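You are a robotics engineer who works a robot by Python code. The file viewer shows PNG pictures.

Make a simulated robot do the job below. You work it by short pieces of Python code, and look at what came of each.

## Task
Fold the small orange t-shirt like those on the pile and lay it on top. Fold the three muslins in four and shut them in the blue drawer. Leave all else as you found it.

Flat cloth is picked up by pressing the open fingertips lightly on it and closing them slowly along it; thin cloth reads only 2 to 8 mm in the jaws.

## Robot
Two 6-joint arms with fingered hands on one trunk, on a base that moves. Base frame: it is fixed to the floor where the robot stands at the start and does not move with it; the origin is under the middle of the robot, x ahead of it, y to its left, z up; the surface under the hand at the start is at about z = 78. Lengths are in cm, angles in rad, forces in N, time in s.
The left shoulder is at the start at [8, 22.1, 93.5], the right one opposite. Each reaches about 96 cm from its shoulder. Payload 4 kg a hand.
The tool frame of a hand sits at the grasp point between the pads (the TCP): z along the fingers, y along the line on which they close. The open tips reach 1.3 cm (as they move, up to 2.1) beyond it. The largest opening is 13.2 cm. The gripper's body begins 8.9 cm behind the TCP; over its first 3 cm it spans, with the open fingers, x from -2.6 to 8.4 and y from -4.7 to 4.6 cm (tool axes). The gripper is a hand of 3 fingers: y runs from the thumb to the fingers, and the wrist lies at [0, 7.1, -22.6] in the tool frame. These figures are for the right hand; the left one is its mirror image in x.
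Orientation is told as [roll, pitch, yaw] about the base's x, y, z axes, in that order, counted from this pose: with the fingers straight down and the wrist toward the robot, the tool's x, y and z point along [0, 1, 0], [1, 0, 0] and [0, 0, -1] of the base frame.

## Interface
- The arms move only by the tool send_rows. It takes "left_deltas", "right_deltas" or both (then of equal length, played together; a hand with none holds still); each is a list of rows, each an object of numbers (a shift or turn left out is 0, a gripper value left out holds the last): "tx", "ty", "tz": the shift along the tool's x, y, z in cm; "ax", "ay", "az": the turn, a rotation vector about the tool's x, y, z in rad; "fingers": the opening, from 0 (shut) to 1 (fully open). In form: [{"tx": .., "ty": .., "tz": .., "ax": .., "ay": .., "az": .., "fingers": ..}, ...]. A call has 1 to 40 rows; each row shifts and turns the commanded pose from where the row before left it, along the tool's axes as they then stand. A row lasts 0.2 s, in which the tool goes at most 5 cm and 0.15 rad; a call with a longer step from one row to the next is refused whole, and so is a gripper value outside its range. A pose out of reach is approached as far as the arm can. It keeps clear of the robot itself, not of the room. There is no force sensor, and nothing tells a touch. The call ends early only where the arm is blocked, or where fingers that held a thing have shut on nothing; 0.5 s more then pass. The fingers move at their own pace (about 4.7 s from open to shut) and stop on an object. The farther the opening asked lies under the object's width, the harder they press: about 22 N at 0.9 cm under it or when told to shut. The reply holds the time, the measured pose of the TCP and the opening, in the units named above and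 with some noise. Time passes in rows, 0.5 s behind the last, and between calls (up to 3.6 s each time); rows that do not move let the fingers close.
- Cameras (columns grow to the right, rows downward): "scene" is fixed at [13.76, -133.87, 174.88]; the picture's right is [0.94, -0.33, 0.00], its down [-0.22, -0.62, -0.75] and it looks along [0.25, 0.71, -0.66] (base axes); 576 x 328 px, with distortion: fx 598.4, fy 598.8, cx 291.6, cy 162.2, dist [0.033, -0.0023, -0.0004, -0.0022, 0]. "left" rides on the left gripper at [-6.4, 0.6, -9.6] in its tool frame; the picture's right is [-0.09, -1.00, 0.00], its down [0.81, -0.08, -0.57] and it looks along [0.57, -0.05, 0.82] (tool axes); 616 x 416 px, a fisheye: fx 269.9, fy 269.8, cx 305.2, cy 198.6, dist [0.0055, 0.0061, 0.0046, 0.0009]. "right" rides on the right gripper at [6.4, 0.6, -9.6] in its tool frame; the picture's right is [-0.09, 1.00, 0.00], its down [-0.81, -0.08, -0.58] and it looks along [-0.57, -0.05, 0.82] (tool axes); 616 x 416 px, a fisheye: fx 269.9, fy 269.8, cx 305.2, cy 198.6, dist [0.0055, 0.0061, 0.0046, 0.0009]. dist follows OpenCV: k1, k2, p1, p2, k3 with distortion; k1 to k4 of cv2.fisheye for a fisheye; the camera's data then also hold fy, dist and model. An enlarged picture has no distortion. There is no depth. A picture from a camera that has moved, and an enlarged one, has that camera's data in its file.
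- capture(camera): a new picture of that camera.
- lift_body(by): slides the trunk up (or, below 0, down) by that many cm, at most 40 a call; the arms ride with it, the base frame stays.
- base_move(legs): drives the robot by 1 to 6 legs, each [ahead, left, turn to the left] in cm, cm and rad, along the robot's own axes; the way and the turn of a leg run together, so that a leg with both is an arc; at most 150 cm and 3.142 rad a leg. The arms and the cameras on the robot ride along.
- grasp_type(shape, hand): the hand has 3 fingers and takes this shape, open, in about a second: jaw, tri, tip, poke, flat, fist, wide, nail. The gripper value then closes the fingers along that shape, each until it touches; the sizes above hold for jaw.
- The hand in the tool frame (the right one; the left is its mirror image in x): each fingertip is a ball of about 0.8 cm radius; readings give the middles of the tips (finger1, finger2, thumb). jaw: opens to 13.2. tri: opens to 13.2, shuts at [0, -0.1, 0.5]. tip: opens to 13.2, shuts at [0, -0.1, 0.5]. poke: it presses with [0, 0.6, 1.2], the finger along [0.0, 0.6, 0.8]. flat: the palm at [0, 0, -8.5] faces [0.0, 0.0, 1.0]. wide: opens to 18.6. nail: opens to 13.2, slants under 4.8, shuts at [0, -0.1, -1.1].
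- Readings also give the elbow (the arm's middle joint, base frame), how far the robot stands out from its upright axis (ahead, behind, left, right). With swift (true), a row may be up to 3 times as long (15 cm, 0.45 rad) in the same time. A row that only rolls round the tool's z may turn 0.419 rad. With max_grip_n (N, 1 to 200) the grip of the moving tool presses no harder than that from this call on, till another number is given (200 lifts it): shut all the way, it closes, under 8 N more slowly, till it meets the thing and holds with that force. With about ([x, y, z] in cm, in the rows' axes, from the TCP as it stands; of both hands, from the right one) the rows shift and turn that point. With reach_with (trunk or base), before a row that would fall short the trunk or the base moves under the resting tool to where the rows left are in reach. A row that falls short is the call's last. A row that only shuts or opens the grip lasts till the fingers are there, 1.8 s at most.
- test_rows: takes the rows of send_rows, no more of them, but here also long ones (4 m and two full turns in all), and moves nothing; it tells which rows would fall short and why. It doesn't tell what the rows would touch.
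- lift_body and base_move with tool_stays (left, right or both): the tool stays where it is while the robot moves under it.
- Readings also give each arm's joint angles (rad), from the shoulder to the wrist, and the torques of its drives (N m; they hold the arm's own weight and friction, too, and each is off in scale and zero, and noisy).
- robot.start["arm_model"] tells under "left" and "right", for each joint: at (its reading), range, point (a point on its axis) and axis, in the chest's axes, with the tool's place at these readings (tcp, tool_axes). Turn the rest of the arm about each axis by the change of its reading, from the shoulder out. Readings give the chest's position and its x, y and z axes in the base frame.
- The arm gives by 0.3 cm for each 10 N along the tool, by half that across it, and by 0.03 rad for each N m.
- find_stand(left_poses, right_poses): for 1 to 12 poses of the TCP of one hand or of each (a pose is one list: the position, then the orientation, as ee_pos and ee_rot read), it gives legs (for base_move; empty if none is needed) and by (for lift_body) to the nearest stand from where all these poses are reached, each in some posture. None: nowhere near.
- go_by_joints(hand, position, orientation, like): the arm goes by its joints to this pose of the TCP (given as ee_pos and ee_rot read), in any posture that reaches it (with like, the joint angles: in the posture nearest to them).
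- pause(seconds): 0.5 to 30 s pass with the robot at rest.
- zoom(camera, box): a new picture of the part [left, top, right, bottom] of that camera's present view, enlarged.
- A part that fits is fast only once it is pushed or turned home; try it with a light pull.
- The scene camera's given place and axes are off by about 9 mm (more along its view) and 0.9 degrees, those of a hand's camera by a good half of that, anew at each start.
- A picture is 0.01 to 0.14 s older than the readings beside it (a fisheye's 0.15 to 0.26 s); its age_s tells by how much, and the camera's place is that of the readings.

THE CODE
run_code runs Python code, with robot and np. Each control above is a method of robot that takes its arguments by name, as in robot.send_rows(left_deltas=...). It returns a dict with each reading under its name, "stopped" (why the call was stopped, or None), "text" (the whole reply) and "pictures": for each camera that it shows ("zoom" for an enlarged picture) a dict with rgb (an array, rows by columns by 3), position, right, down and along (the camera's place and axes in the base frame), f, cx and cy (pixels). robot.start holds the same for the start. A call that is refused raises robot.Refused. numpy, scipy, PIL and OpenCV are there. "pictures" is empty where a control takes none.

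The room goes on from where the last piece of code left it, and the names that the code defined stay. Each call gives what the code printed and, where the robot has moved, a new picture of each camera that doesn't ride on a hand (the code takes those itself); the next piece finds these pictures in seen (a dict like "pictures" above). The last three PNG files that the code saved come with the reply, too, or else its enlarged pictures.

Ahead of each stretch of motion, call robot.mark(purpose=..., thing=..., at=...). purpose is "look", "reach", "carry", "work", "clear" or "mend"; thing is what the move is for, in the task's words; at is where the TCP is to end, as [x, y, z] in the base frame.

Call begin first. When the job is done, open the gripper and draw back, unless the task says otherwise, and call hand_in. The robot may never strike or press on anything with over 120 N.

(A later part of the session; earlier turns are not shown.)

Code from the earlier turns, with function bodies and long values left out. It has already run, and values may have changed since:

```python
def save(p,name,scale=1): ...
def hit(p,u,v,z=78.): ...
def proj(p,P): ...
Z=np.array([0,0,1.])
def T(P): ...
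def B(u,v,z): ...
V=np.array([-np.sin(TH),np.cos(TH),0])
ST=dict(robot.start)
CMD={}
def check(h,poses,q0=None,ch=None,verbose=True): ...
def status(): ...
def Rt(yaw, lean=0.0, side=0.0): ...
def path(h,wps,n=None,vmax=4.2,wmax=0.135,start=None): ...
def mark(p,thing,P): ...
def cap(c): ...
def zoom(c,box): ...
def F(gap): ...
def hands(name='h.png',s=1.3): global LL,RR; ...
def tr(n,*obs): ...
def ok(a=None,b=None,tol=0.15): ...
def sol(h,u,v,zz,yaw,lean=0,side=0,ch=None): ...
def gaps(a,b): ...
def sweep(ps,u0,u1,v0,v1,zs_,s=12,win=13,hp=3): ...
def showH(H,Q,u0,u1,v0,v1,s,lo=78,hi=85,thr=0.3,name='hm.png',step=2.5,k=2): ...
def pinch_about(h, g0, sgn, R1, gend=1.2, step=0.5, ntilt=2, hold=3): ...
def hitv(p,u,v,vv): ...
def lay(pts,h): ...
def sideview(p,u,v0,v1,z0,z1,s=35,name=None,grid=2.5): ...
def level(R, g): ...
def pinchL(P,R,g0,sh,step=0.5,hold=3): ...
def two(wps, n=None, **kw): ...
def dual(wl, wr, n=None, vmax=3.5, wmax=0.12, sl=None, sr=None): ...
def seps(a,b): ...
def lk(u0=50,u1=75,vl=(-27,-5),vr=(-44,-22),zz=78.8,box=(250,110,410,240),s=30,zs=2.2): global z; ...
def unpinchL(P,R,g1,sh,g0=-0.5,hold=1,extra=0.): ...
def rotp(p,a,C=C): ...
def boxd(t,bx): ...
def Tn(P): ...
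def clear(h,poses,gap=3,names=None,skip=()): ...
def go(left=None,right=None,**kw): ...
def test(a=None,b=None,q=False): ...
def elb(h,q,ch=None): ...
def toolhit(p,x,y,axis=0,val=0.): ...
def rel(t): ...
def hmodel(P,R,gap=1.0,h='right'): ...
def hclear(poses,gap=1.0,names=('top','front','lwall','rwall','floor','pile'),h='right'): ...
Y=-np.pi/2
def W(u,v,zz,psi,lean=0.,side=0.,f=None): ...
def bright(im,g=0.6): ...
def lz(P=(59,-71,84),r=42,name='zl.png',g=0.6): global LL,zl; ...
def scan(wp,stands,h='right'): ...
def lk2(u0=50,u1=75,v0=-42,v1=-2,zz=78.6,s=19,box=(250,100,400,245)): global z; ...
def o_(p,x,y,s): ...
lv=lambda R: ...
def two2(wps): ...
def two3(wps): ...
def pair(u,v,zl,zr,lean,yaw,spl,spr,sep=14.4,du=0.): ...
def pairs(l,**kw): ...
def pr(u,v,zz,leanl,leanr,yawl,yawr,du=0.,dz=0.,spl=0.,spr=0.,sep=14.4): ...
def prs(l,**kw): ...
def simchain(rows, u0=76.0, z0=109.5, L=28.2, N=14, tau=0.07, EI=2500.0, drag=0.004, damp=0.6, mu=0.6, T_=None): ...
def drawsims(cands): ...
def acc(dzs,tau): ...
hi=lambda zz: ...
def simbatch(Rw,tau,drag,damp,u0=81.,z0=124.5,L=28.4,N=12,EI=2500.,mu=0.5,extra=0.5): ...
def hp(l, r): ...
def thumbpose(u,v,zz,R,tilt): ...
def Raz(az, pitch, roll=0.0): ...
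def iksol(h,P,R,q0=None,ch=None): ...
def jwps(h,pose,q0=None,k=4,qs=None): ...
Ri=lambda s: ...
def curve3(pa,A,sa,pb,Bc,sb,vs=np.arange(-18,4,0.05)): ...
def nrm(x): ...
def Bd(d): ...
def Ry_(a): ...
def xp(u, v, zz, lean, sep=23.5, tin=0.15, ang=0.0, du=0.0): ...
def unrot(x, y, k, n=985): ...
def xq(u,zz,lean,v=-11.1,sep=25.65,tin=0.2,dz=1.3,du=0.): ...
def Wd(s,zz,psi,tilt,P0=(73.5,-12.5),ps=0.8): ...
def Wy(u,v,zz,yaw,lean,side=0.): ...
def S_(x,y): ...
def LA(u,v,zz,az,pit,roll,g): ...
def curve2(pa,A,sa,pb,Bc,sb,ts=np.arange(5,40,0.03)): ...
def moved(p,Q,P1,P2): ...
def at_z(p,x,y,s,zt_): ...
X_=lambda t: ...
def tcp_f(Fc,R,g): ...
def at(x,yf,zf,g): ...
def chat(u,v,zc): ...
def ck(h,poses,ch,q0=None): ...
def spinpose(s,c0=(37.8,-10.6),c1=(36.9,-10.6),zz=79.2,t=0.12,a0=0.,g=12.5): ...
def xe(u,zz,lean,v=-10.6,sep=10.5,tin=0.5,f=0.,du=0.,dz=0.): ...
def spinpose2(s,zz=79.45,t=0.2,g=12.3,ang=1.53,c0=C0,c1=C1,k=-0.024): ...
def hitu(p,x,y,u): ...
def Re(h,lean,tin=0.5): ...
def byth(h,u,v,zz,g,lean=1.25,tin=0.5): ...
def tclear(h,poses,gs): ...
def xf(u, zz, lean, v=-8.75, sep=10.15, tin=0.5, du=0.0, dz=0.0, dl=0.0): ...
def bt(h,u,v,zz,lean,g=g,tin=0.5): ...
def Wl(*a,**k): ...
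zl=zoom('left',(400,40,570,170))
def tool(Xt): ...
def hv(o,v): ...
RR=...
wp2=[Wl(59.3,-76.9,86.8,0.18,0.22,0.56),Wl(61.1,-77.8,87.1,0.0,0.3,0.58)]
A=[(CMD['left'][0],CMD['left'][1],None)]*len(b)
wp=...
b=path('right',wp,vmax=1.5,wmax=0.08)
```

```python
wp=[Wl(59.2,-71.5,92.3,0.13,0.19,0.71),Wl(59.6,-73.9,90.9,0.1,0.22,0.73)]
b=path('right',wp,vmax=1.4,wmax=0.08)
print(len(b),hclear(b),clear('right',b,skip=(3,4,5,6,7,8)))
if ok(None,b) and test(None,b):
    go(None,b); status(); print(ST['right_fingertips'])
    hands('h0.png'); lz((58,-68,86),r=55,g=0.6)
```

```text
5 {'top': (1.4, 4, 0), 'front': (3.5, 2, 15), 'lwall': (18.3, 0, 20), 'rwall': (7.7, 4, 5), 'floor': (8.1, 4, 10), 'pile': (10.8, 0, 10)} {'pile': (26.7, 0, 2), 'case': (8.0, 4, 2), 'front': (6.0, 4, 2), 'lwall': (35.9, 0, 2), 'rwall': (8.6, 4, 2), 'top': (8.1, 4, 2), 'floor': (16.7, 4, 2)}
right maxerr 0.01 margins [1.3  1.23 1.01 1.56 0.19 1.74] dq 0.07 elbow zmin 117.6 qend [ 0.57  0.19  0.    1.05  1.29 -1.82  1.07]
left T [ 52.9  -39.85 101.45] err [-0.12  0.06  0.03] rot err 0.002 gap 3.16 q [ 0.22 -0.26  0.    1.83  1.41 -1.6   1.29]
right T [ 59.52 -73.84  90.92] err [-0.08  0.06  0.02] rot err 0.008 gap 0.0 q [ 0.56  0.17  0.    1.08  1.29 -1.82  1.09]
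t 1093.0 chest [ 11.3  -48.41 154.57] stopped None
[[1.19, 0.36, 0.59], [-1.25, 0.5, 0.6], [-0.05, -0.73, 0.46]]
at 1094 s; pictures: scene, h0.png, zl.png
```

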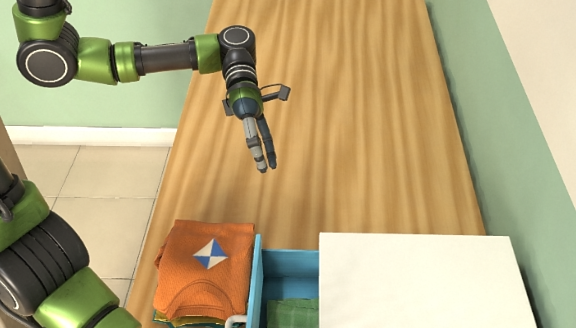

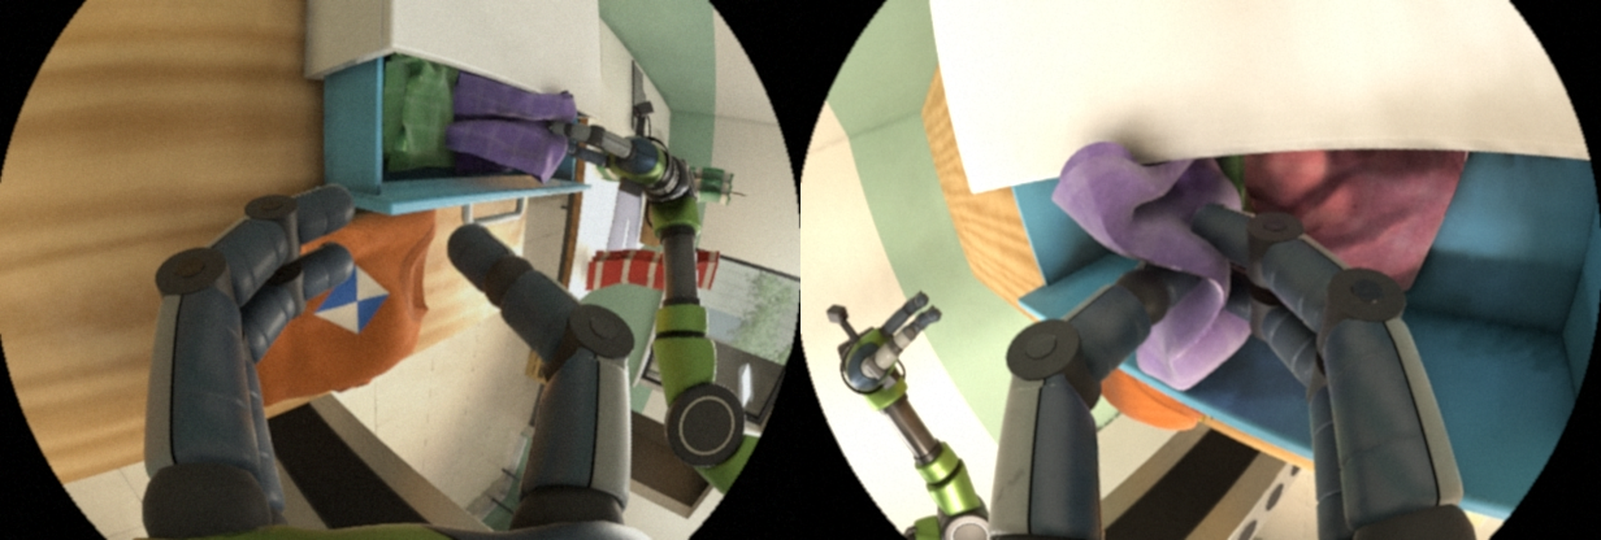

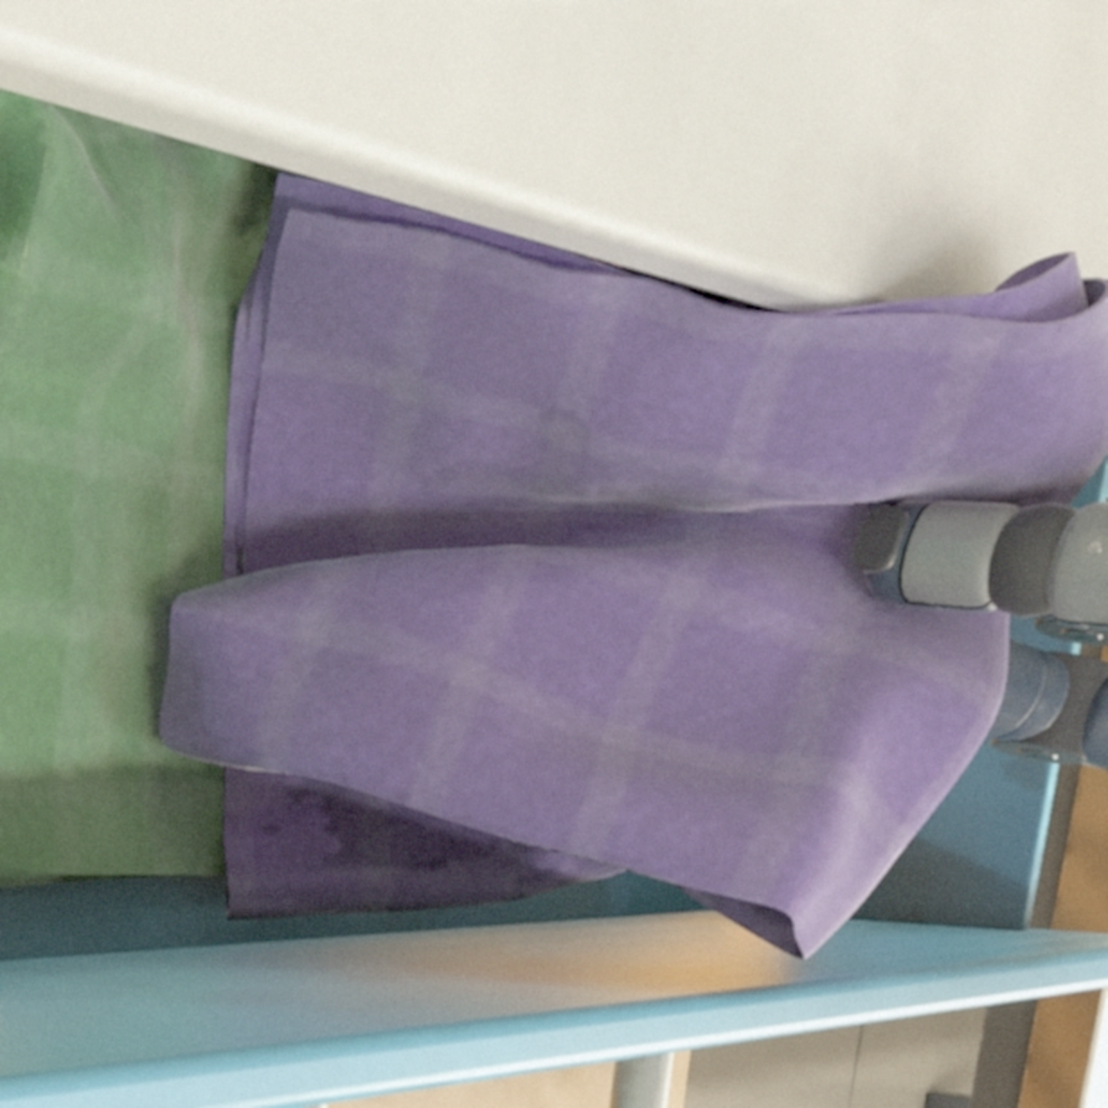

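```python
zA=zl
def Lp(u,v,zz,lean=0.25,side=-0.5,yaw=1.5,f=F(0.3)): return (B(u,v,zz),Rt(yaw,lean,side),f)
wl=[Lp(56.5,-49,97,0.28,-0.62),Lp(59.2,-56.5,91.5,0.27,-0.55),Lp(60.2,-61,88,0.26,-0.5),Lp(60.5,-64.3,86.3,0.25,-0.5),Lp(58,-64.3,86.1,0.17,-0.5),Lp(55.5,-64.3,85.8,0.08,-0.5)]
for p in wl:
    print(np.round(T(p[0]),1),{k:v[0] for k,v in hclear([p],gap=0.3,h='left').items()},gaps([p],[(CMD['right'][0],CMD['right'][1],None)]))
a=path('left',wl,vmax=2.5,wmax=0.1)
qs=check('left',a)[0]; print(min(elb('left',q) for q in qs),clear('left',a,gap=0.3,skip=(3,4,5,6,7,8)),test(a))
for nm,xy in (('wing corner',(162,740)),('wing nose',(175,600)),('nose2',(500,545)),('valley low',(243,570)),('bottom near corner',(230,915)),('far corner',(290,210)),('near shoulder',(803,957))):
    o=o_(zl,*xy,1.8); print(nm,[np.round(T(hit(*o,zz)),1) for zz in (82,84,86,88,91)])
```

```text
[ 56.5 -49.   97. ] {'top': 5.8, 'front': 4.6, 'lwall': 6.2, 'rwall': 38.7, 'floor': 14.3, 'pile': 9.3} (18.6, 8, 7)
[ 59.2 -56.5  91.5] {'top': 1.5, 'front': 4.0, 'lwall': 3.0, 'rwall': 30.4, 'floor': 8.9, 'pile': 7.0} (10.3, 7, 7)
[ 60.2 -61.   88. ] {'top': 1.4, 'front': 4.1, 'lwall': 4.2, 'rwall': 25.4, 'floor': 5.4, 'pile': 6.5} (5.4, 7, 8)
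[ 60.5 -64.3  86.3] {'top': 1.5, 'front': 3.4, 'lwall': 6.9, 'rwall': 21.9, 'floor': 3.7, 'pile': 6.4} (2.4, 7, 8)
[ 58.  -64.3  86.1] {'top': 2.3, 'front': 2.3, 'lwall': 6.9, 'rwall': 21.9, 'floor': 3.6, 'pile': 4.3} (3.2, 7, 8)
[ 55.5 -64.3  85.8] {'top': 1.6, 'front': 0.6, 'lwall': 6.8, 'rwall': 21.9, 'floor': 3.4, 'pile': 2.2} (4.7, 7, 8)
left maxerr 0.01 margins [1.33 0.9  0.75 1.43 0.43 1.71] dq 0.11 elbow zmin 116.9 qend [-0.53  0.18  0.    1.01  1.37 -0.94  1.25]
12.450400473925491 {'pile': (9.2, 16, 2), 'case': (6.0, 13, 2), 'front': (4.4, 16, 2), 'lwall': (6.9, 16, 2), 'rwall': (36.6, 13, 2), 'top': (6.0, 13, 2), 'floor': (15.0, 13, 2)} True
wing corner [array([ 56.2, -63.8,  82. ]), array([ 56.2, -61.6,  84. ]), array([ 56.2, -59.3,  86. ]), array([ 56.2, -57. ,  88. ]), array([ 56.3, -53.7,  91. ])]
wing nose [array([ 58.7, -64. ,  82. ]), array([ 58.5, -61.7,  84. ]), array([ 58.3, -59.5,  86. ]), array([ 58.2, -57.2,  88. ]), array([ 57.9, -53.8,  91. ])]
nose2 [array([ 60.1, -74.3,  82. ]), array([ 59.9, -71.3,  84. ]), array([ 59.6, -68.3,  86. ]), array([ 59.3, -65.3,  88. ]), array([ 58.9, -60.8,  91. ])]
valley low [array([ 59.3, -65.9,  82. ]), array([ 59.1, -63.5,  84. ]), array([ 58.8, -61.1,  86. ]), array([ 58.6, -58.7,  88. ]), array([ 58.3, -55.1,  91. ])]
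bottom near corner [array([ 52.9, -66. ,  82. ]), array([ 53.1, -63.6,  84. ]), array([ 53.4, -61.2,  86. ]), array([ 53.6, -58.8,  88. ]), array([ 54. , -55.2,  91. ])]
far corner [array([ 65.4, -66.7,  82. ]), array([ 64.8, -64.2,  84. ]), array([ 64.1, -61.8,  86. ]), array([ 63.5, -59.3,  88. ]), array([ 62.5, -55.6,  91. ])]
near shoulder [array([ 50.4, -90.6,  82. ]), array([ 50.8, -86.4,  84. ]), array([ 51.3, -82.3,  86. ]), array([ 51.7, -78.1,  88. ]), array([ 52.3, -71.8,  91. ])]
at 1097 s; pictures: scene
```

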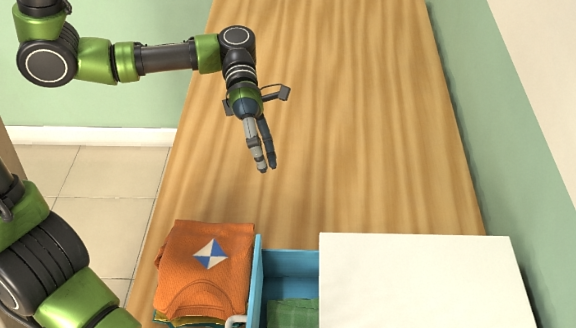

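```python
a=path('left',[Lp(56.3,-47.5,97.8,0.28,-0.64),Lp(59.2,-55.5,92,0.27,-0.56)],vmax=2.6,wmax=0.1)
if ok(a) and test(a):
    mark('mend','purple muslin',B(55.5,-64.3,85.8)); go(a); status()
    LL=cap('left'); save(bright(LL['rgb'],0.7),'h0.png',2); lz((58,-66,86),r=85,g=0.6)
```

```text
left maxerr 0.01 margins [1.55 0.9  0.75 1.46 0.43 1.71] dq 0.08 elbow zmin 116.9 qend [-0.32 -0.01  0.    1.38  1.33 -1.05  1.24]
left T [ 59.13 -55.45  92.06] err [-0.07  0.05  0.06] rot err 0.004 gap 0.34 q [-0.32 -0.02  0.    1.4   1.34 -1.05  1.24]
right T [ 59.52 -73.85  90.93] err [-0.08  0.05  0.03] rot err 0.005 gap 0.0 q [ 0.57  0.17  0.    1.07  1.29 -1.82  1.08]
t 1104.2 chest [ 11.37 -48.47 154.57] stopped None
at 1105 s; pictures: scene, h0.png, zl.png
```

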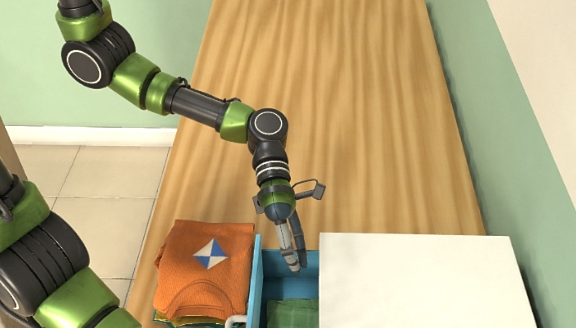

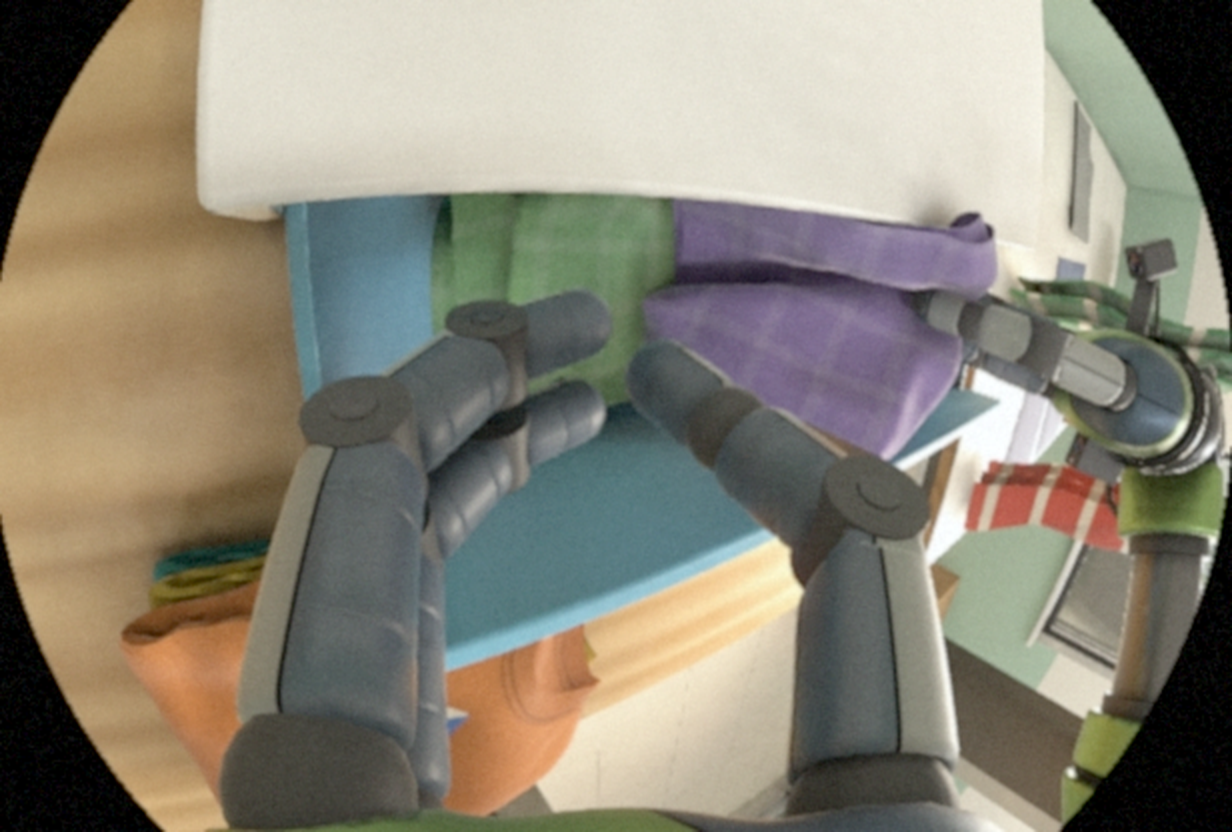

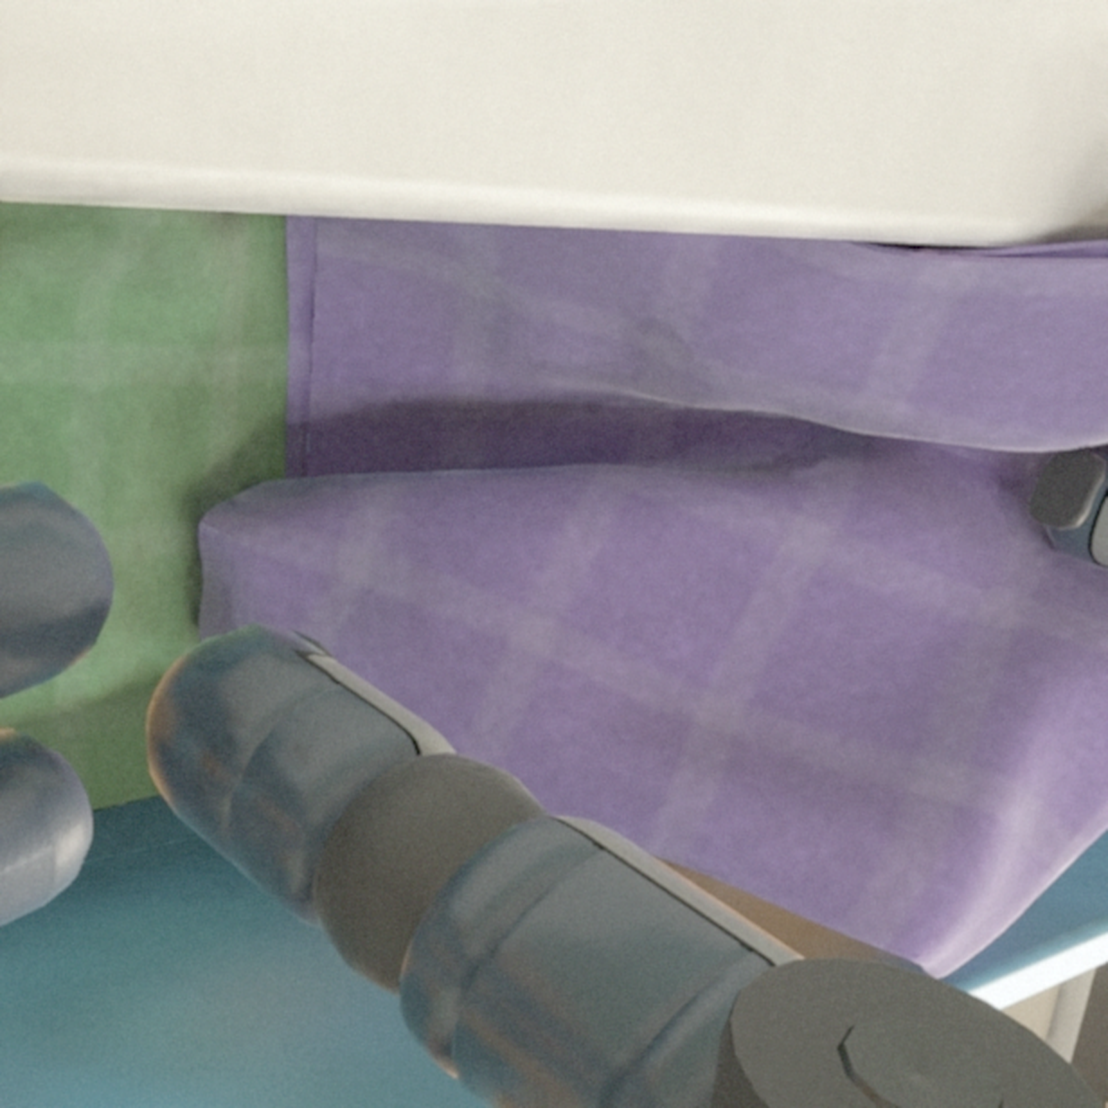

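```python
for nm,p,q in (('nose low',(175,600),(200,525)),('A x1',(318,628),(365,570)),('A x2',(470,680),(528,638)),('A x3',(612,742),(708,712)),('B x3',(680,590),(808,540)),('nose x2',(515,548),(615,468)),('D x1',(410,390),(470,290)),('D x2',(565,435),(660,345)),('D x3',(735,470),(885,408)),('shoulder',(803,957),(935,975))):
    tr(nm,o_(zA,*p,1.8),o_(zl,*q,1.8))
for xy in ((300,470),(310,300)):
    o=o_(zl,*xy,1.8); print([np.round(T(hit(*o,zz)),1) for zz in (83,84,85)])
for xy in ((243,560),(262,355)):
    o=o_(zA,*xy,1.8); print([np.round(T(hit(*o,zz)),1) for zz in (83,84,85)])
```

```text
nose low [ 58.71 -63.42  82.42] [0.1 0.1]
A x1 [ 58.17 -65.14  84.37] [0.06 0.06]
A x2 [ 57.3 -66.7  86.5] [0.17 0.17]
A x3 [ 56.19 -69.08  88.07] [0.12 0.12]
B x3 [ 58.79 -70.34  88.41] [0.08 0.08]
nose x2 [ 59.62 -69.11  85.71] [0.07 0.07]
D x1 [ 62.21 -66.44  84.96] [0.18 0.18]
D x2 [ 61.48 -68.87  86.57] [0.19 0.19]
D x3 [ 60.76 -70.75  88.99] [0.07 0.07]
shoulder [ 52.37 -71.39  91.08] [0.11 0.11]
[array([ 59.6, -64.8,  83. ]), array([ 59.8, -64. ,  84. ]), array([ 60. , -63.1,  85. ])]
[array([ 62.2, -64.9,  83. ]), array([ 62.2, -64. ,  84. ]), array([ 62.2, -63.2,  85. ])]
[array([ 59.3, -64.7,  83. ]), array([ 59.2, -63.5,  84. ]), array([ 59.1, -62.3,  85. ])]
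[array([ 62.7, -64.9,  83. ]), array([ 62.5, -63.7,  84. ]), array([ 62.3, -62.5,  85. ])]
at 1105 s; pictures: none, as the robot has not moved
```

```python
wp=[Wl(59.4,-74.2,91.5,0.02,0.1,0.75),Wl(59.2,-74.5,91.5,-0.05,-0.04,0.77)]
b=path('right',wp,vmax=1.2,wmax=0.07)
A=[(CMD['left'][0],CMD['left'][1],None)]*len(b)
print(len(b),hclear(b),clear('right',b,skip=(3,4,5,6,7,8)),gaps(A,b))
good=min(v[0] for v in hclear(b).values())>0.5 and min(v[0] for v in clear('right',b,skip=(3,4,5,6,7,8)).values())>1.5
if ok(None,b) and test(None,b) and good:
    go(None,b); status(); print(ST['right_fingertips'])
    LL=cap('left'); save(bright(LL['rgb'],0.7),'h0.png',2); lz((58,-67,86),r=95,g=0.6)
```

```text
6 {'top': (1.1, 5, 5), 'front': (3.7, 0, 16), 'lwall': (22.0, 0, 20), 'rwall': (7.3, 5, 15), 'floor': (8.3, 0, 10), 'pile': (13.6, 0, 20)} {'pile': (28.8, 0, 1), 'case': (5.7, 5, 2), 'front': (6.3, 0, 2), 'lwall': (38.3, 0, 1), 'rwall': (8.8, 0, 2), 'top': (6.1, 5, 2), 'floor': (16.9, 0, 2)} (11.4, 7, 7)
right maxerr 0.30 margins [1.3  1.35 0.69 1.58 0.   1.93] dq 0.09 elbow zmin 118.6 qend [ 0.52  0.41  0.    0.72  1.14 -2.01  0.98]
NOT OK [np.float64(0.3018925078093212)] [(np.float64(0.36), np.float64(0.067))]
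at 1105 s; pictures: none, as the robot has not moved
```

```python
wp=[Wl(59.4,-74.2,91.5,0.02,0.1,0.71),Wl(59.2,-74.4,91.5,-0.08,-0.02,0.68)]
b=path('right',wp,vmax=1.2,wmax=0.07)
A=[(CMD['left'][0],CMD['left'][1],None)]*len(b)
print(len(b),hclear(b),clear('right',b,skip=(3,4,5,6,7,8)),gaps(A,b))
good=min(v[0] for v in hclear(b).values())>0.5 and min(v[0] for v in clear('right',b,skip=(3,4,5,6,7,8)).values())>1.5
if ok(None,b) and test(None,b) and good:
    go(None,b); status(); print(ST['right_fingertips'])
    LL=cap('left'); save(bright(LL['rgb'],0.7),'h0.png',2); lz((58,-67,86),r=95,g=0.6)
```

```text
6 {'top': (1.2, 5, 5), 'front': (3.7, 0, 16), 'lwall': (22.0, 0, 20), 'rwall': (7.7, 5, 15), 'floor': (8.3, 0, 10), 'pile': (13.6, 0, 20)} {'pile': (28.8, 0, 1), 'case': (7.3, 4, 2), 'front': (6.4, 0, 2), 'lwall': (38.3, 0, 1), 'rwall': (8.9, 0, 2), 'top': (7.5, 5, 2), 'floor': (17.0, 0, 2)} (11.4, 7, 7)
right maxerr 0.01 margins [1.3  1.35 0.86 1.59 0.01 1.92] dq 0.04 elbow zmin 118.5 qend [ 0.5   0.34  0.    0.9   1.11 -2.    1.03]
left T [ 59.14 -55.45  92.07] err [-0.06  0.05  0.07] rot err 0.004 gap 0.34 q [-0.32 -0.02  0.    1.4   1.34 -1.05  1.24]
right T [ 59.11 -74.33  91.51] err [-0.09  0.07  0.01] rot err 0.004 gap 0.0 q [ 0.5   0.32  0.    0.92  1.12 -2.    1.04]
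t 1110.3 chest [ 11.4  -48.46 154.57] stopped None
[[1.19, 0.36, 0.59], [-1.25, 0.5, 0.6], [-0.05, -0.73, 0.46]]
at 1111 s; pictures: scene, h0.png, zl.png
```

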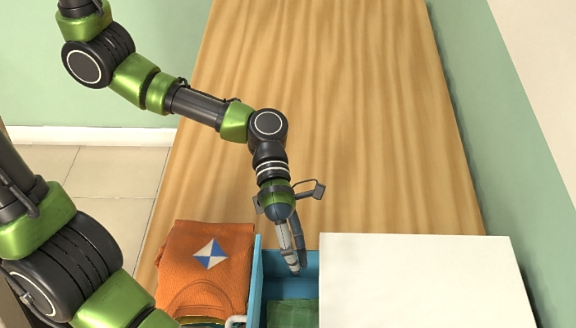

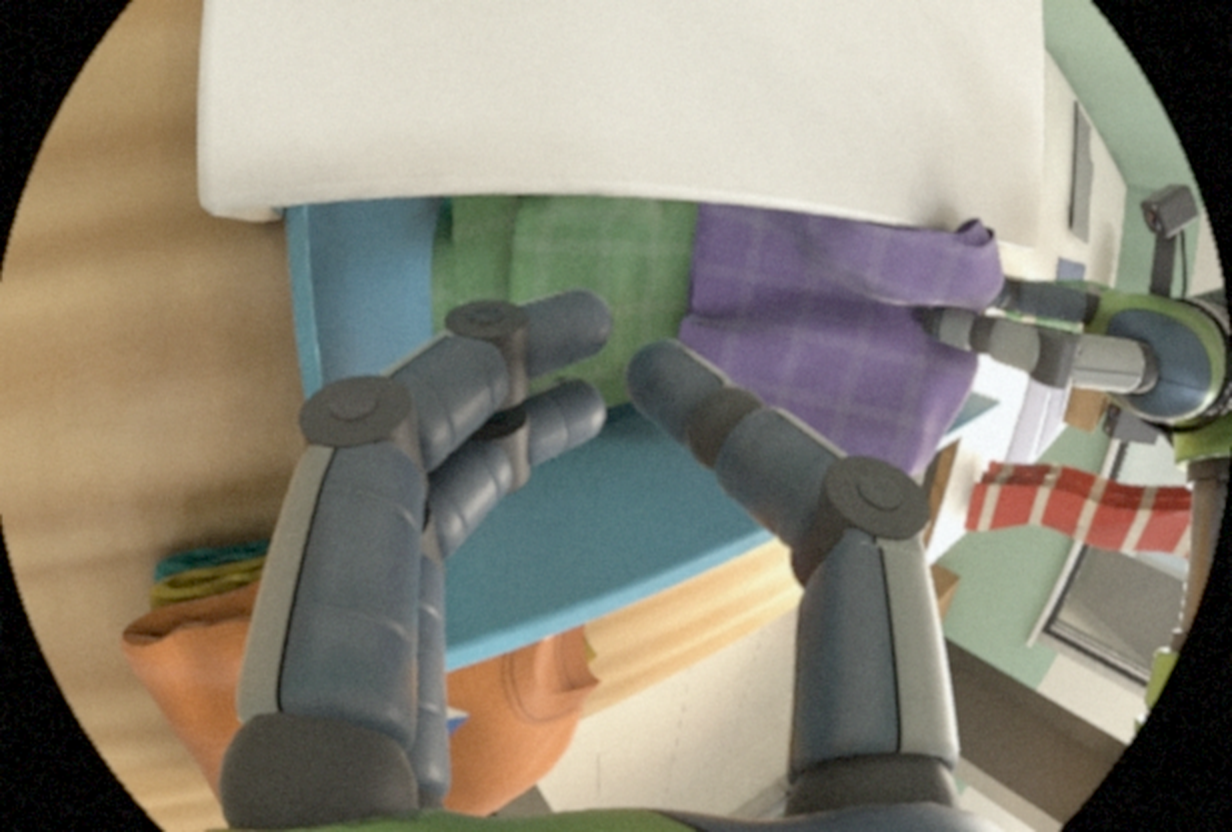

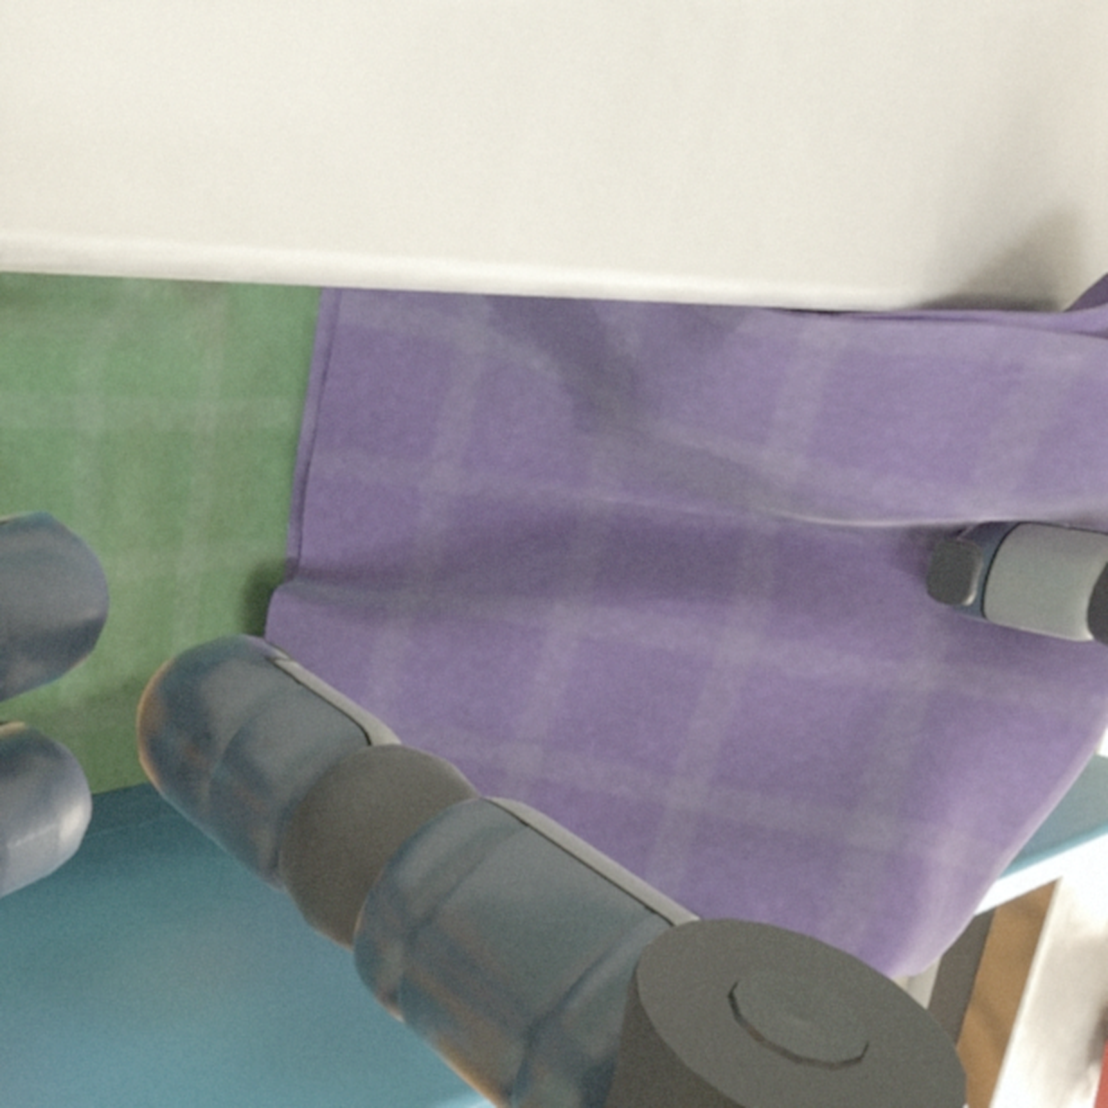

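```python
wp=[Wl(59.6,-76.1,89.6,-0.06,0.0,0.65),Wl(59.9,-77.4,87.2,-0.04,0.03,0.57)]
b=path('right',wp,vmax=1.1,wmax=0.07)
a=path('left',[(B(54.5,-45,99),Rt(1.5,0.3,-0.68),None)],n=len(b))
print(len(b),hclear(b),clear('right',b,skip=(3,4,5,6,7,8)),gaps(a,b),hclear(a,gap=0.3,h='left'))
good=min(v[0] for v in hclear(b).values())>0.5 and min(v[0] for v in clear('right',b,skip=(3,4,5,6,7,8)).values())>1.5
if ok(a,b) and test(a,b) and good:
    mark('carry','purple muslin',B(60.2,-77.8,85.8)); go(a,b); status(); print(ST['right_fingertips'])
    hands('h0.png'); lz((58,-71,85),r=58,g=0.6)
```

```text
7 {'top': (0.9, 6, 6), 'front': (4.9, 0, 10), 'lwall': (22.7, 0, 20), 'rwall': (3.9, 6, 16), 'floor': (4.6, 6, 10), 'pile': (13.7, 0, 20)} {'pile': (30.9, 6, 2), 'case': (5.5, 6, 2), 'front': (7.9, 6, 2), 'lwall': (39.2, 0, 1), 'rwall': (8.8, 6, 2), 'top': (5.9, 6, 2), 'floor': (16.8, 6, 2)} (12.3, 7, 7) {'top': (1.8, 0, 10), 'front': (3.7, 2, 0), 'lwall': (3.2, 0, 2), 'rwall': (32.0, 0, 20), 'floor': (9.7, 0, 0), 'pile': (7.3, 0, 0)}
left maxerr 0.01 margins [1.56 0.92 0.82 1.46 0.61 1.74] dq 0.07 elbow zmin 116.9 qend [ 0.02 -0.23  0.    1.74  1.4  -1.39  1.26]
right maxerr 0.02 margins [1.33 1.49 0.71 1.76 0.01 1.98] dq 0.05 elbow zmin 120.5 qend [ 0.53  0.39  0.    0.74  0.99 -1.86  0.89]
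left T [ 54.37 -44.87  99.03] err [-0.13  0.13  0.03] rot err 0.004 gap 0.32 q [ 0.03 -0.24  0.    1.75  1.4  -1.4   1.26]
right T [ 59.8  -77.36  87.23] err [-0.1   0.04  0.03] rot err 0.004 gap 0.0 q [ 0.53  0.38  0.    0.77  1.   -1.87  0.91]
t 1117.2 chest [ 11.35 -48.44 154.57] stopped None
[[1.19, 0.36, 0.59], [-1.25, 0.5, 0.6], [-0.05, -0.73, 0.46]]
at 1118 s; pictures: scene, h0.png, zl.png
```

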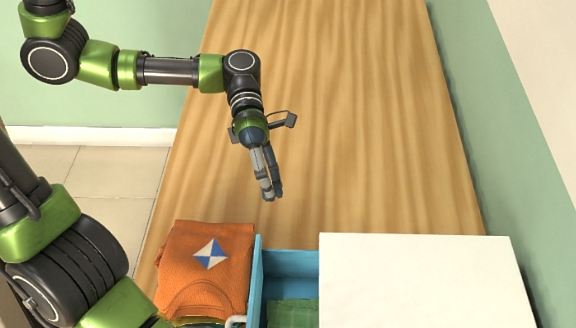

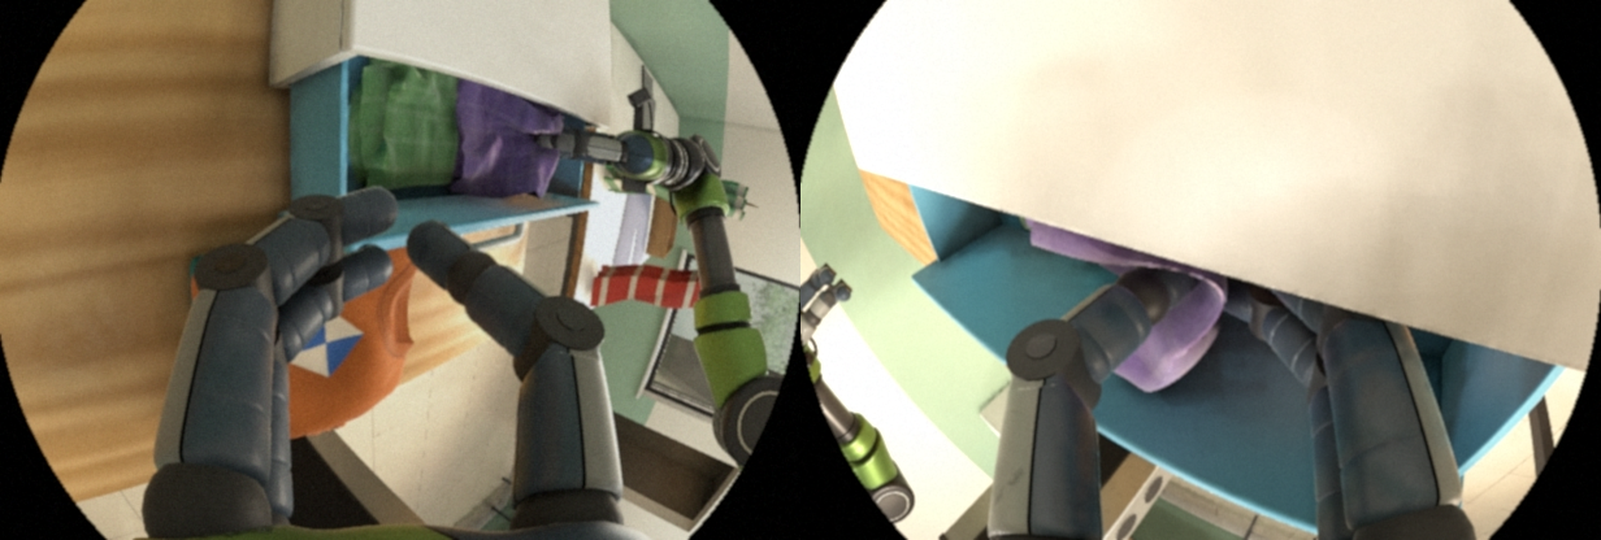

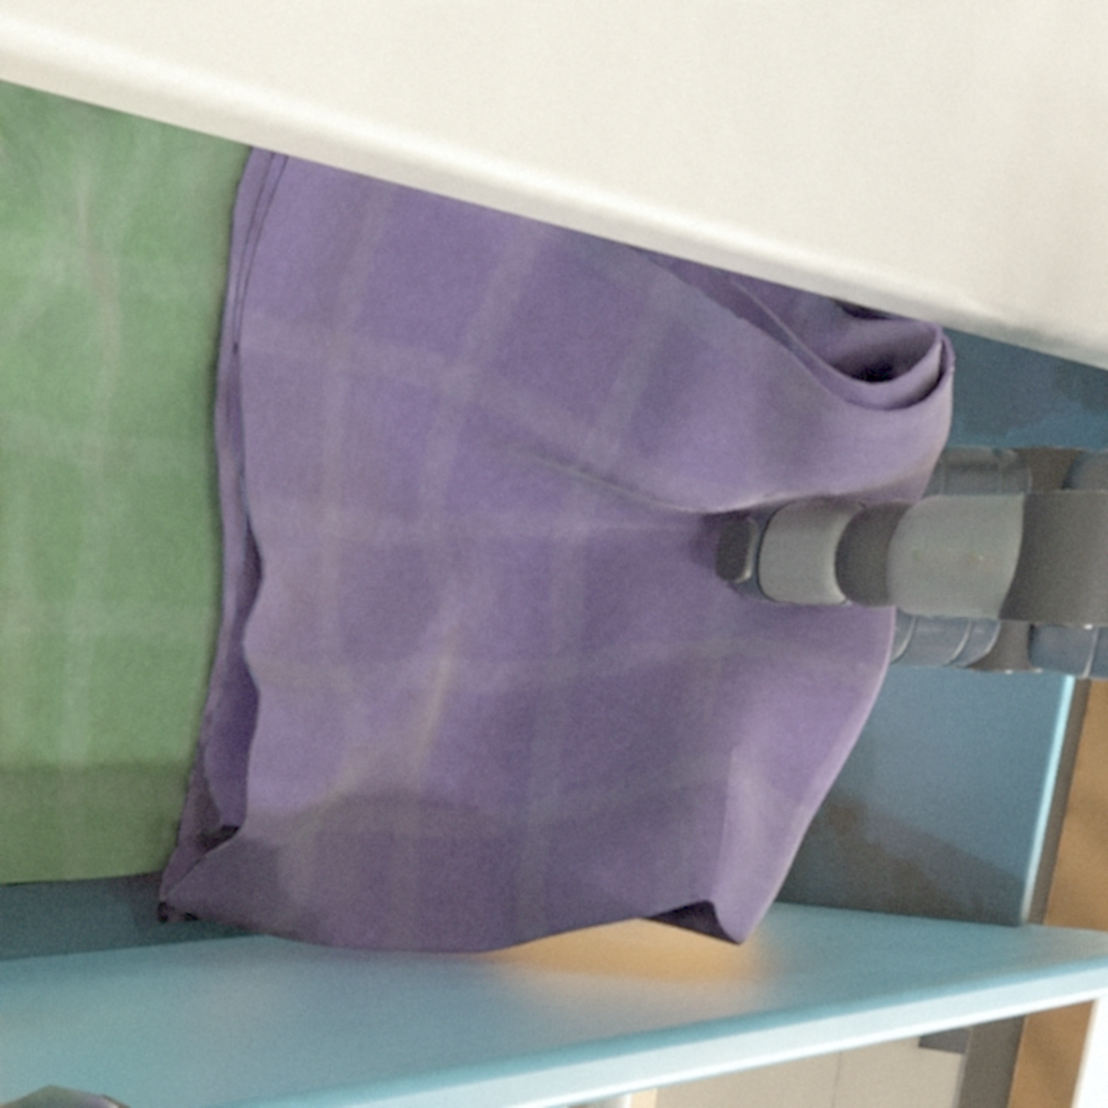

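```python
wp=[Wl(60.0,-78.1,85.4,0.0,0.14,0.52)]
b=path('right',wp,vmax=0.9,wmax=0.05)
print(len(b),hclear(b),clear('right',b,skip=(3,4,5,6,7,8)))
good=min(v[0] for v in hclear(b).values())>0.5 and min(v[0] for v in clear('right',b,skip=(3,4,5,6,7,8)).values())>1.5
if ok(None,b) and test(None,b) and good:
    go(None,b); status(); print(ST['right_fingertips'])
    hands('h0.png'); lz((58,-71,85),r=58,g=0.6)
```

```text
4 {'top': (1.0, 0, 6), 'front': (3.7, 3, 58), 'lwall': (25.1, 0, 25), 'rwall': (3.2, 3, 7), 'floor': (2.8, 3, 10), 'pile': (15.6, 0, 21)} {'pile': (29.7, 3, 2), 'case': (5.4, 1, 2), 'front': (5.8, 3, 2), 'lwall': (39.1, 3, 1), 'rwall': (7.6, 3, 2), 'top': (5.8, 2, 2), 'floor': (15.6, 3, 2)}
right maxerr 0.01 margins [1.31 1.47 0.72 1.85 0.16 2.11] dq 0.03 elbow zmin 120.2 qend [ 0.56  0.32  0.    0.81  1.01 -1.76  0.85]
left T [ 54.38 -44.88  99.03] err [-0.12  0.12  0.03] rot err 0.004 gap 0.32 q [ 0.03 -0.24  0.    1.75  1.4  -1.4   1.26]
right T [ 59.86 -77.99  85.45] err [-0.14  0.11  0.05] rot err 0.003 gap 0.0 q [ 0.56  0.3   0.    0.84  1.01 -1.77  0.87]
t 1122.9 chest [ 11.33 -48.44 154.57] stopped None
[[1.19, 0.36, 0.59], [-1.25, 0.5, 0.6], [-0.05, -0.73, 0.46]]
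at 1124 s; pictures: scene, h0.png, zl.png
```

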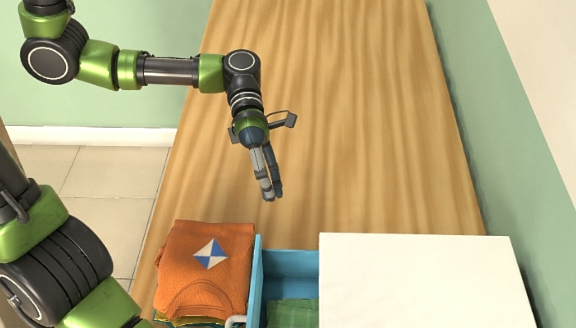

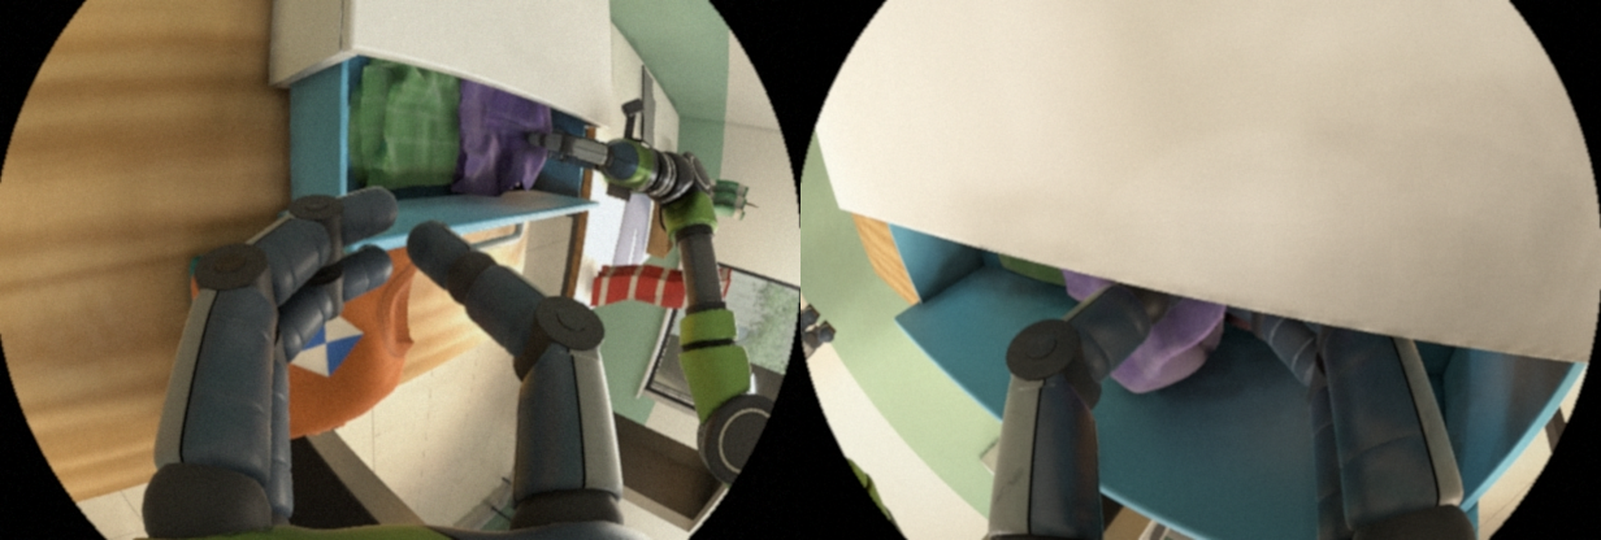

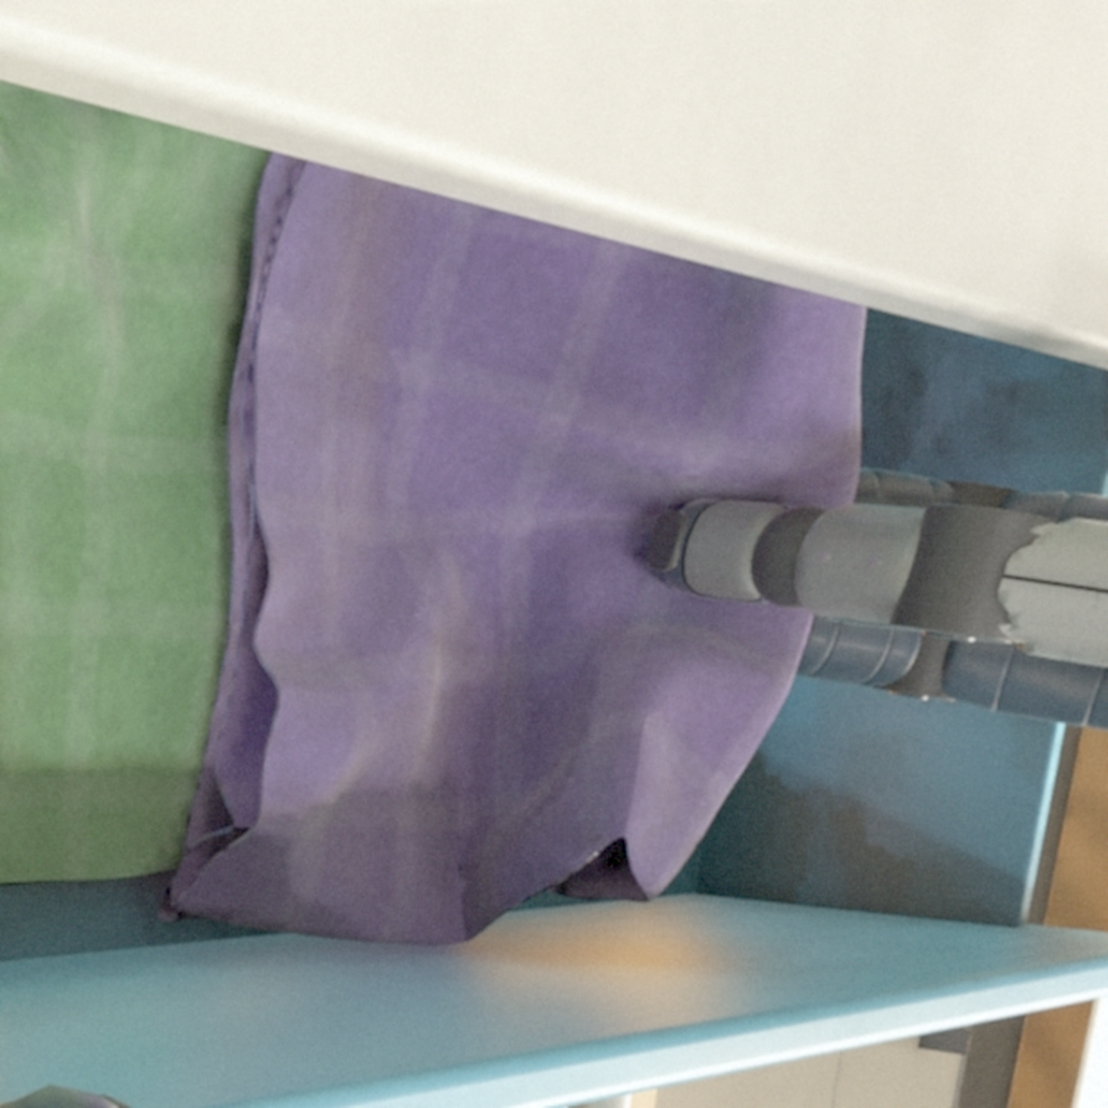

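```python
P,R=CMD['right']; th0=P+R@np.array([0,-0.73,0.46]); print(T(th0))
b=[];gs=[]
n=7
for i in range(n):
    s=(i+1)/n; g_=-0.25+3.65*s
    Rr=Rt(Y,0.14+0.02*s,0.52-0.2*s); Rr=level(Rr,max(g_,0.3))
    th=th0+Z*0.7*s-V*0.2*s
    b.append((th-Rr@np.array([0,-(g_/2+0.85),0.44]),Rr,F(3.4))); gs.append(max(g_,0.3))
b.append(b[-1]); gs.append(3.4)
res=[hclear([p],gap=g_) for p,g_ in zip(b,gs)]
print({k:[r[k][0] for r in res] for k in ('top','rwall','floor','front')})
good=min(v[0] for r in res for v in r.values())>0.5
if ok(None,b) and test(None,b) and good:
    mark('clear','purple muslin',B(58,-74,98)); go(None,b); status()
    hands('h0.png'); lz((58,-72,85),r=58,g=0.6)
```

```text
[ 60.07 -77.24  85.32]
{'top': [1.5, 1.6, 1.8, 1.8, 1.8, 1.8, 1.7, 1.7], 'rwall': [3.2, 2.9, 2.6, 2.2, 1.9, 1.5, 1.1, 1.1], 'floor': [3.0, 2.9, 2.8, 2.8, 2.8, 2.8, 2.9, 2.9], 'front': [3.8, 3.9, 4.0, 4.2, 4.2, 4.2, 4.2, 4.2]}
right maxerr 0.01 margins [1.31 1.39 0.81 1.87 0.25 2.09] dq 0.03 elbow zmin 119.0 qend [ 0.54  0.23  0.    1.02  0.91 -1.72  0.91]
left T [ 54.39 -44.88  99.02] err [-0.11  0.12  0.02] rot err 0.004 gap 0.32 q [ 0.03 -0.24  0.    1.75  1.4  -1.4   1.26]
right T [ 59.89 -79.91  85.74] err [-0.11  0.1   0.05] rot err 0.005 gap 3.54 q [ 0.54  0.22  0.    1.04  0.91 -1.73  0.92]
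t 1129.3 chest [ 11.33 -48.44 154.57] stopped None
at 1129 s; pictures: scene, h0.png, zl.png
```

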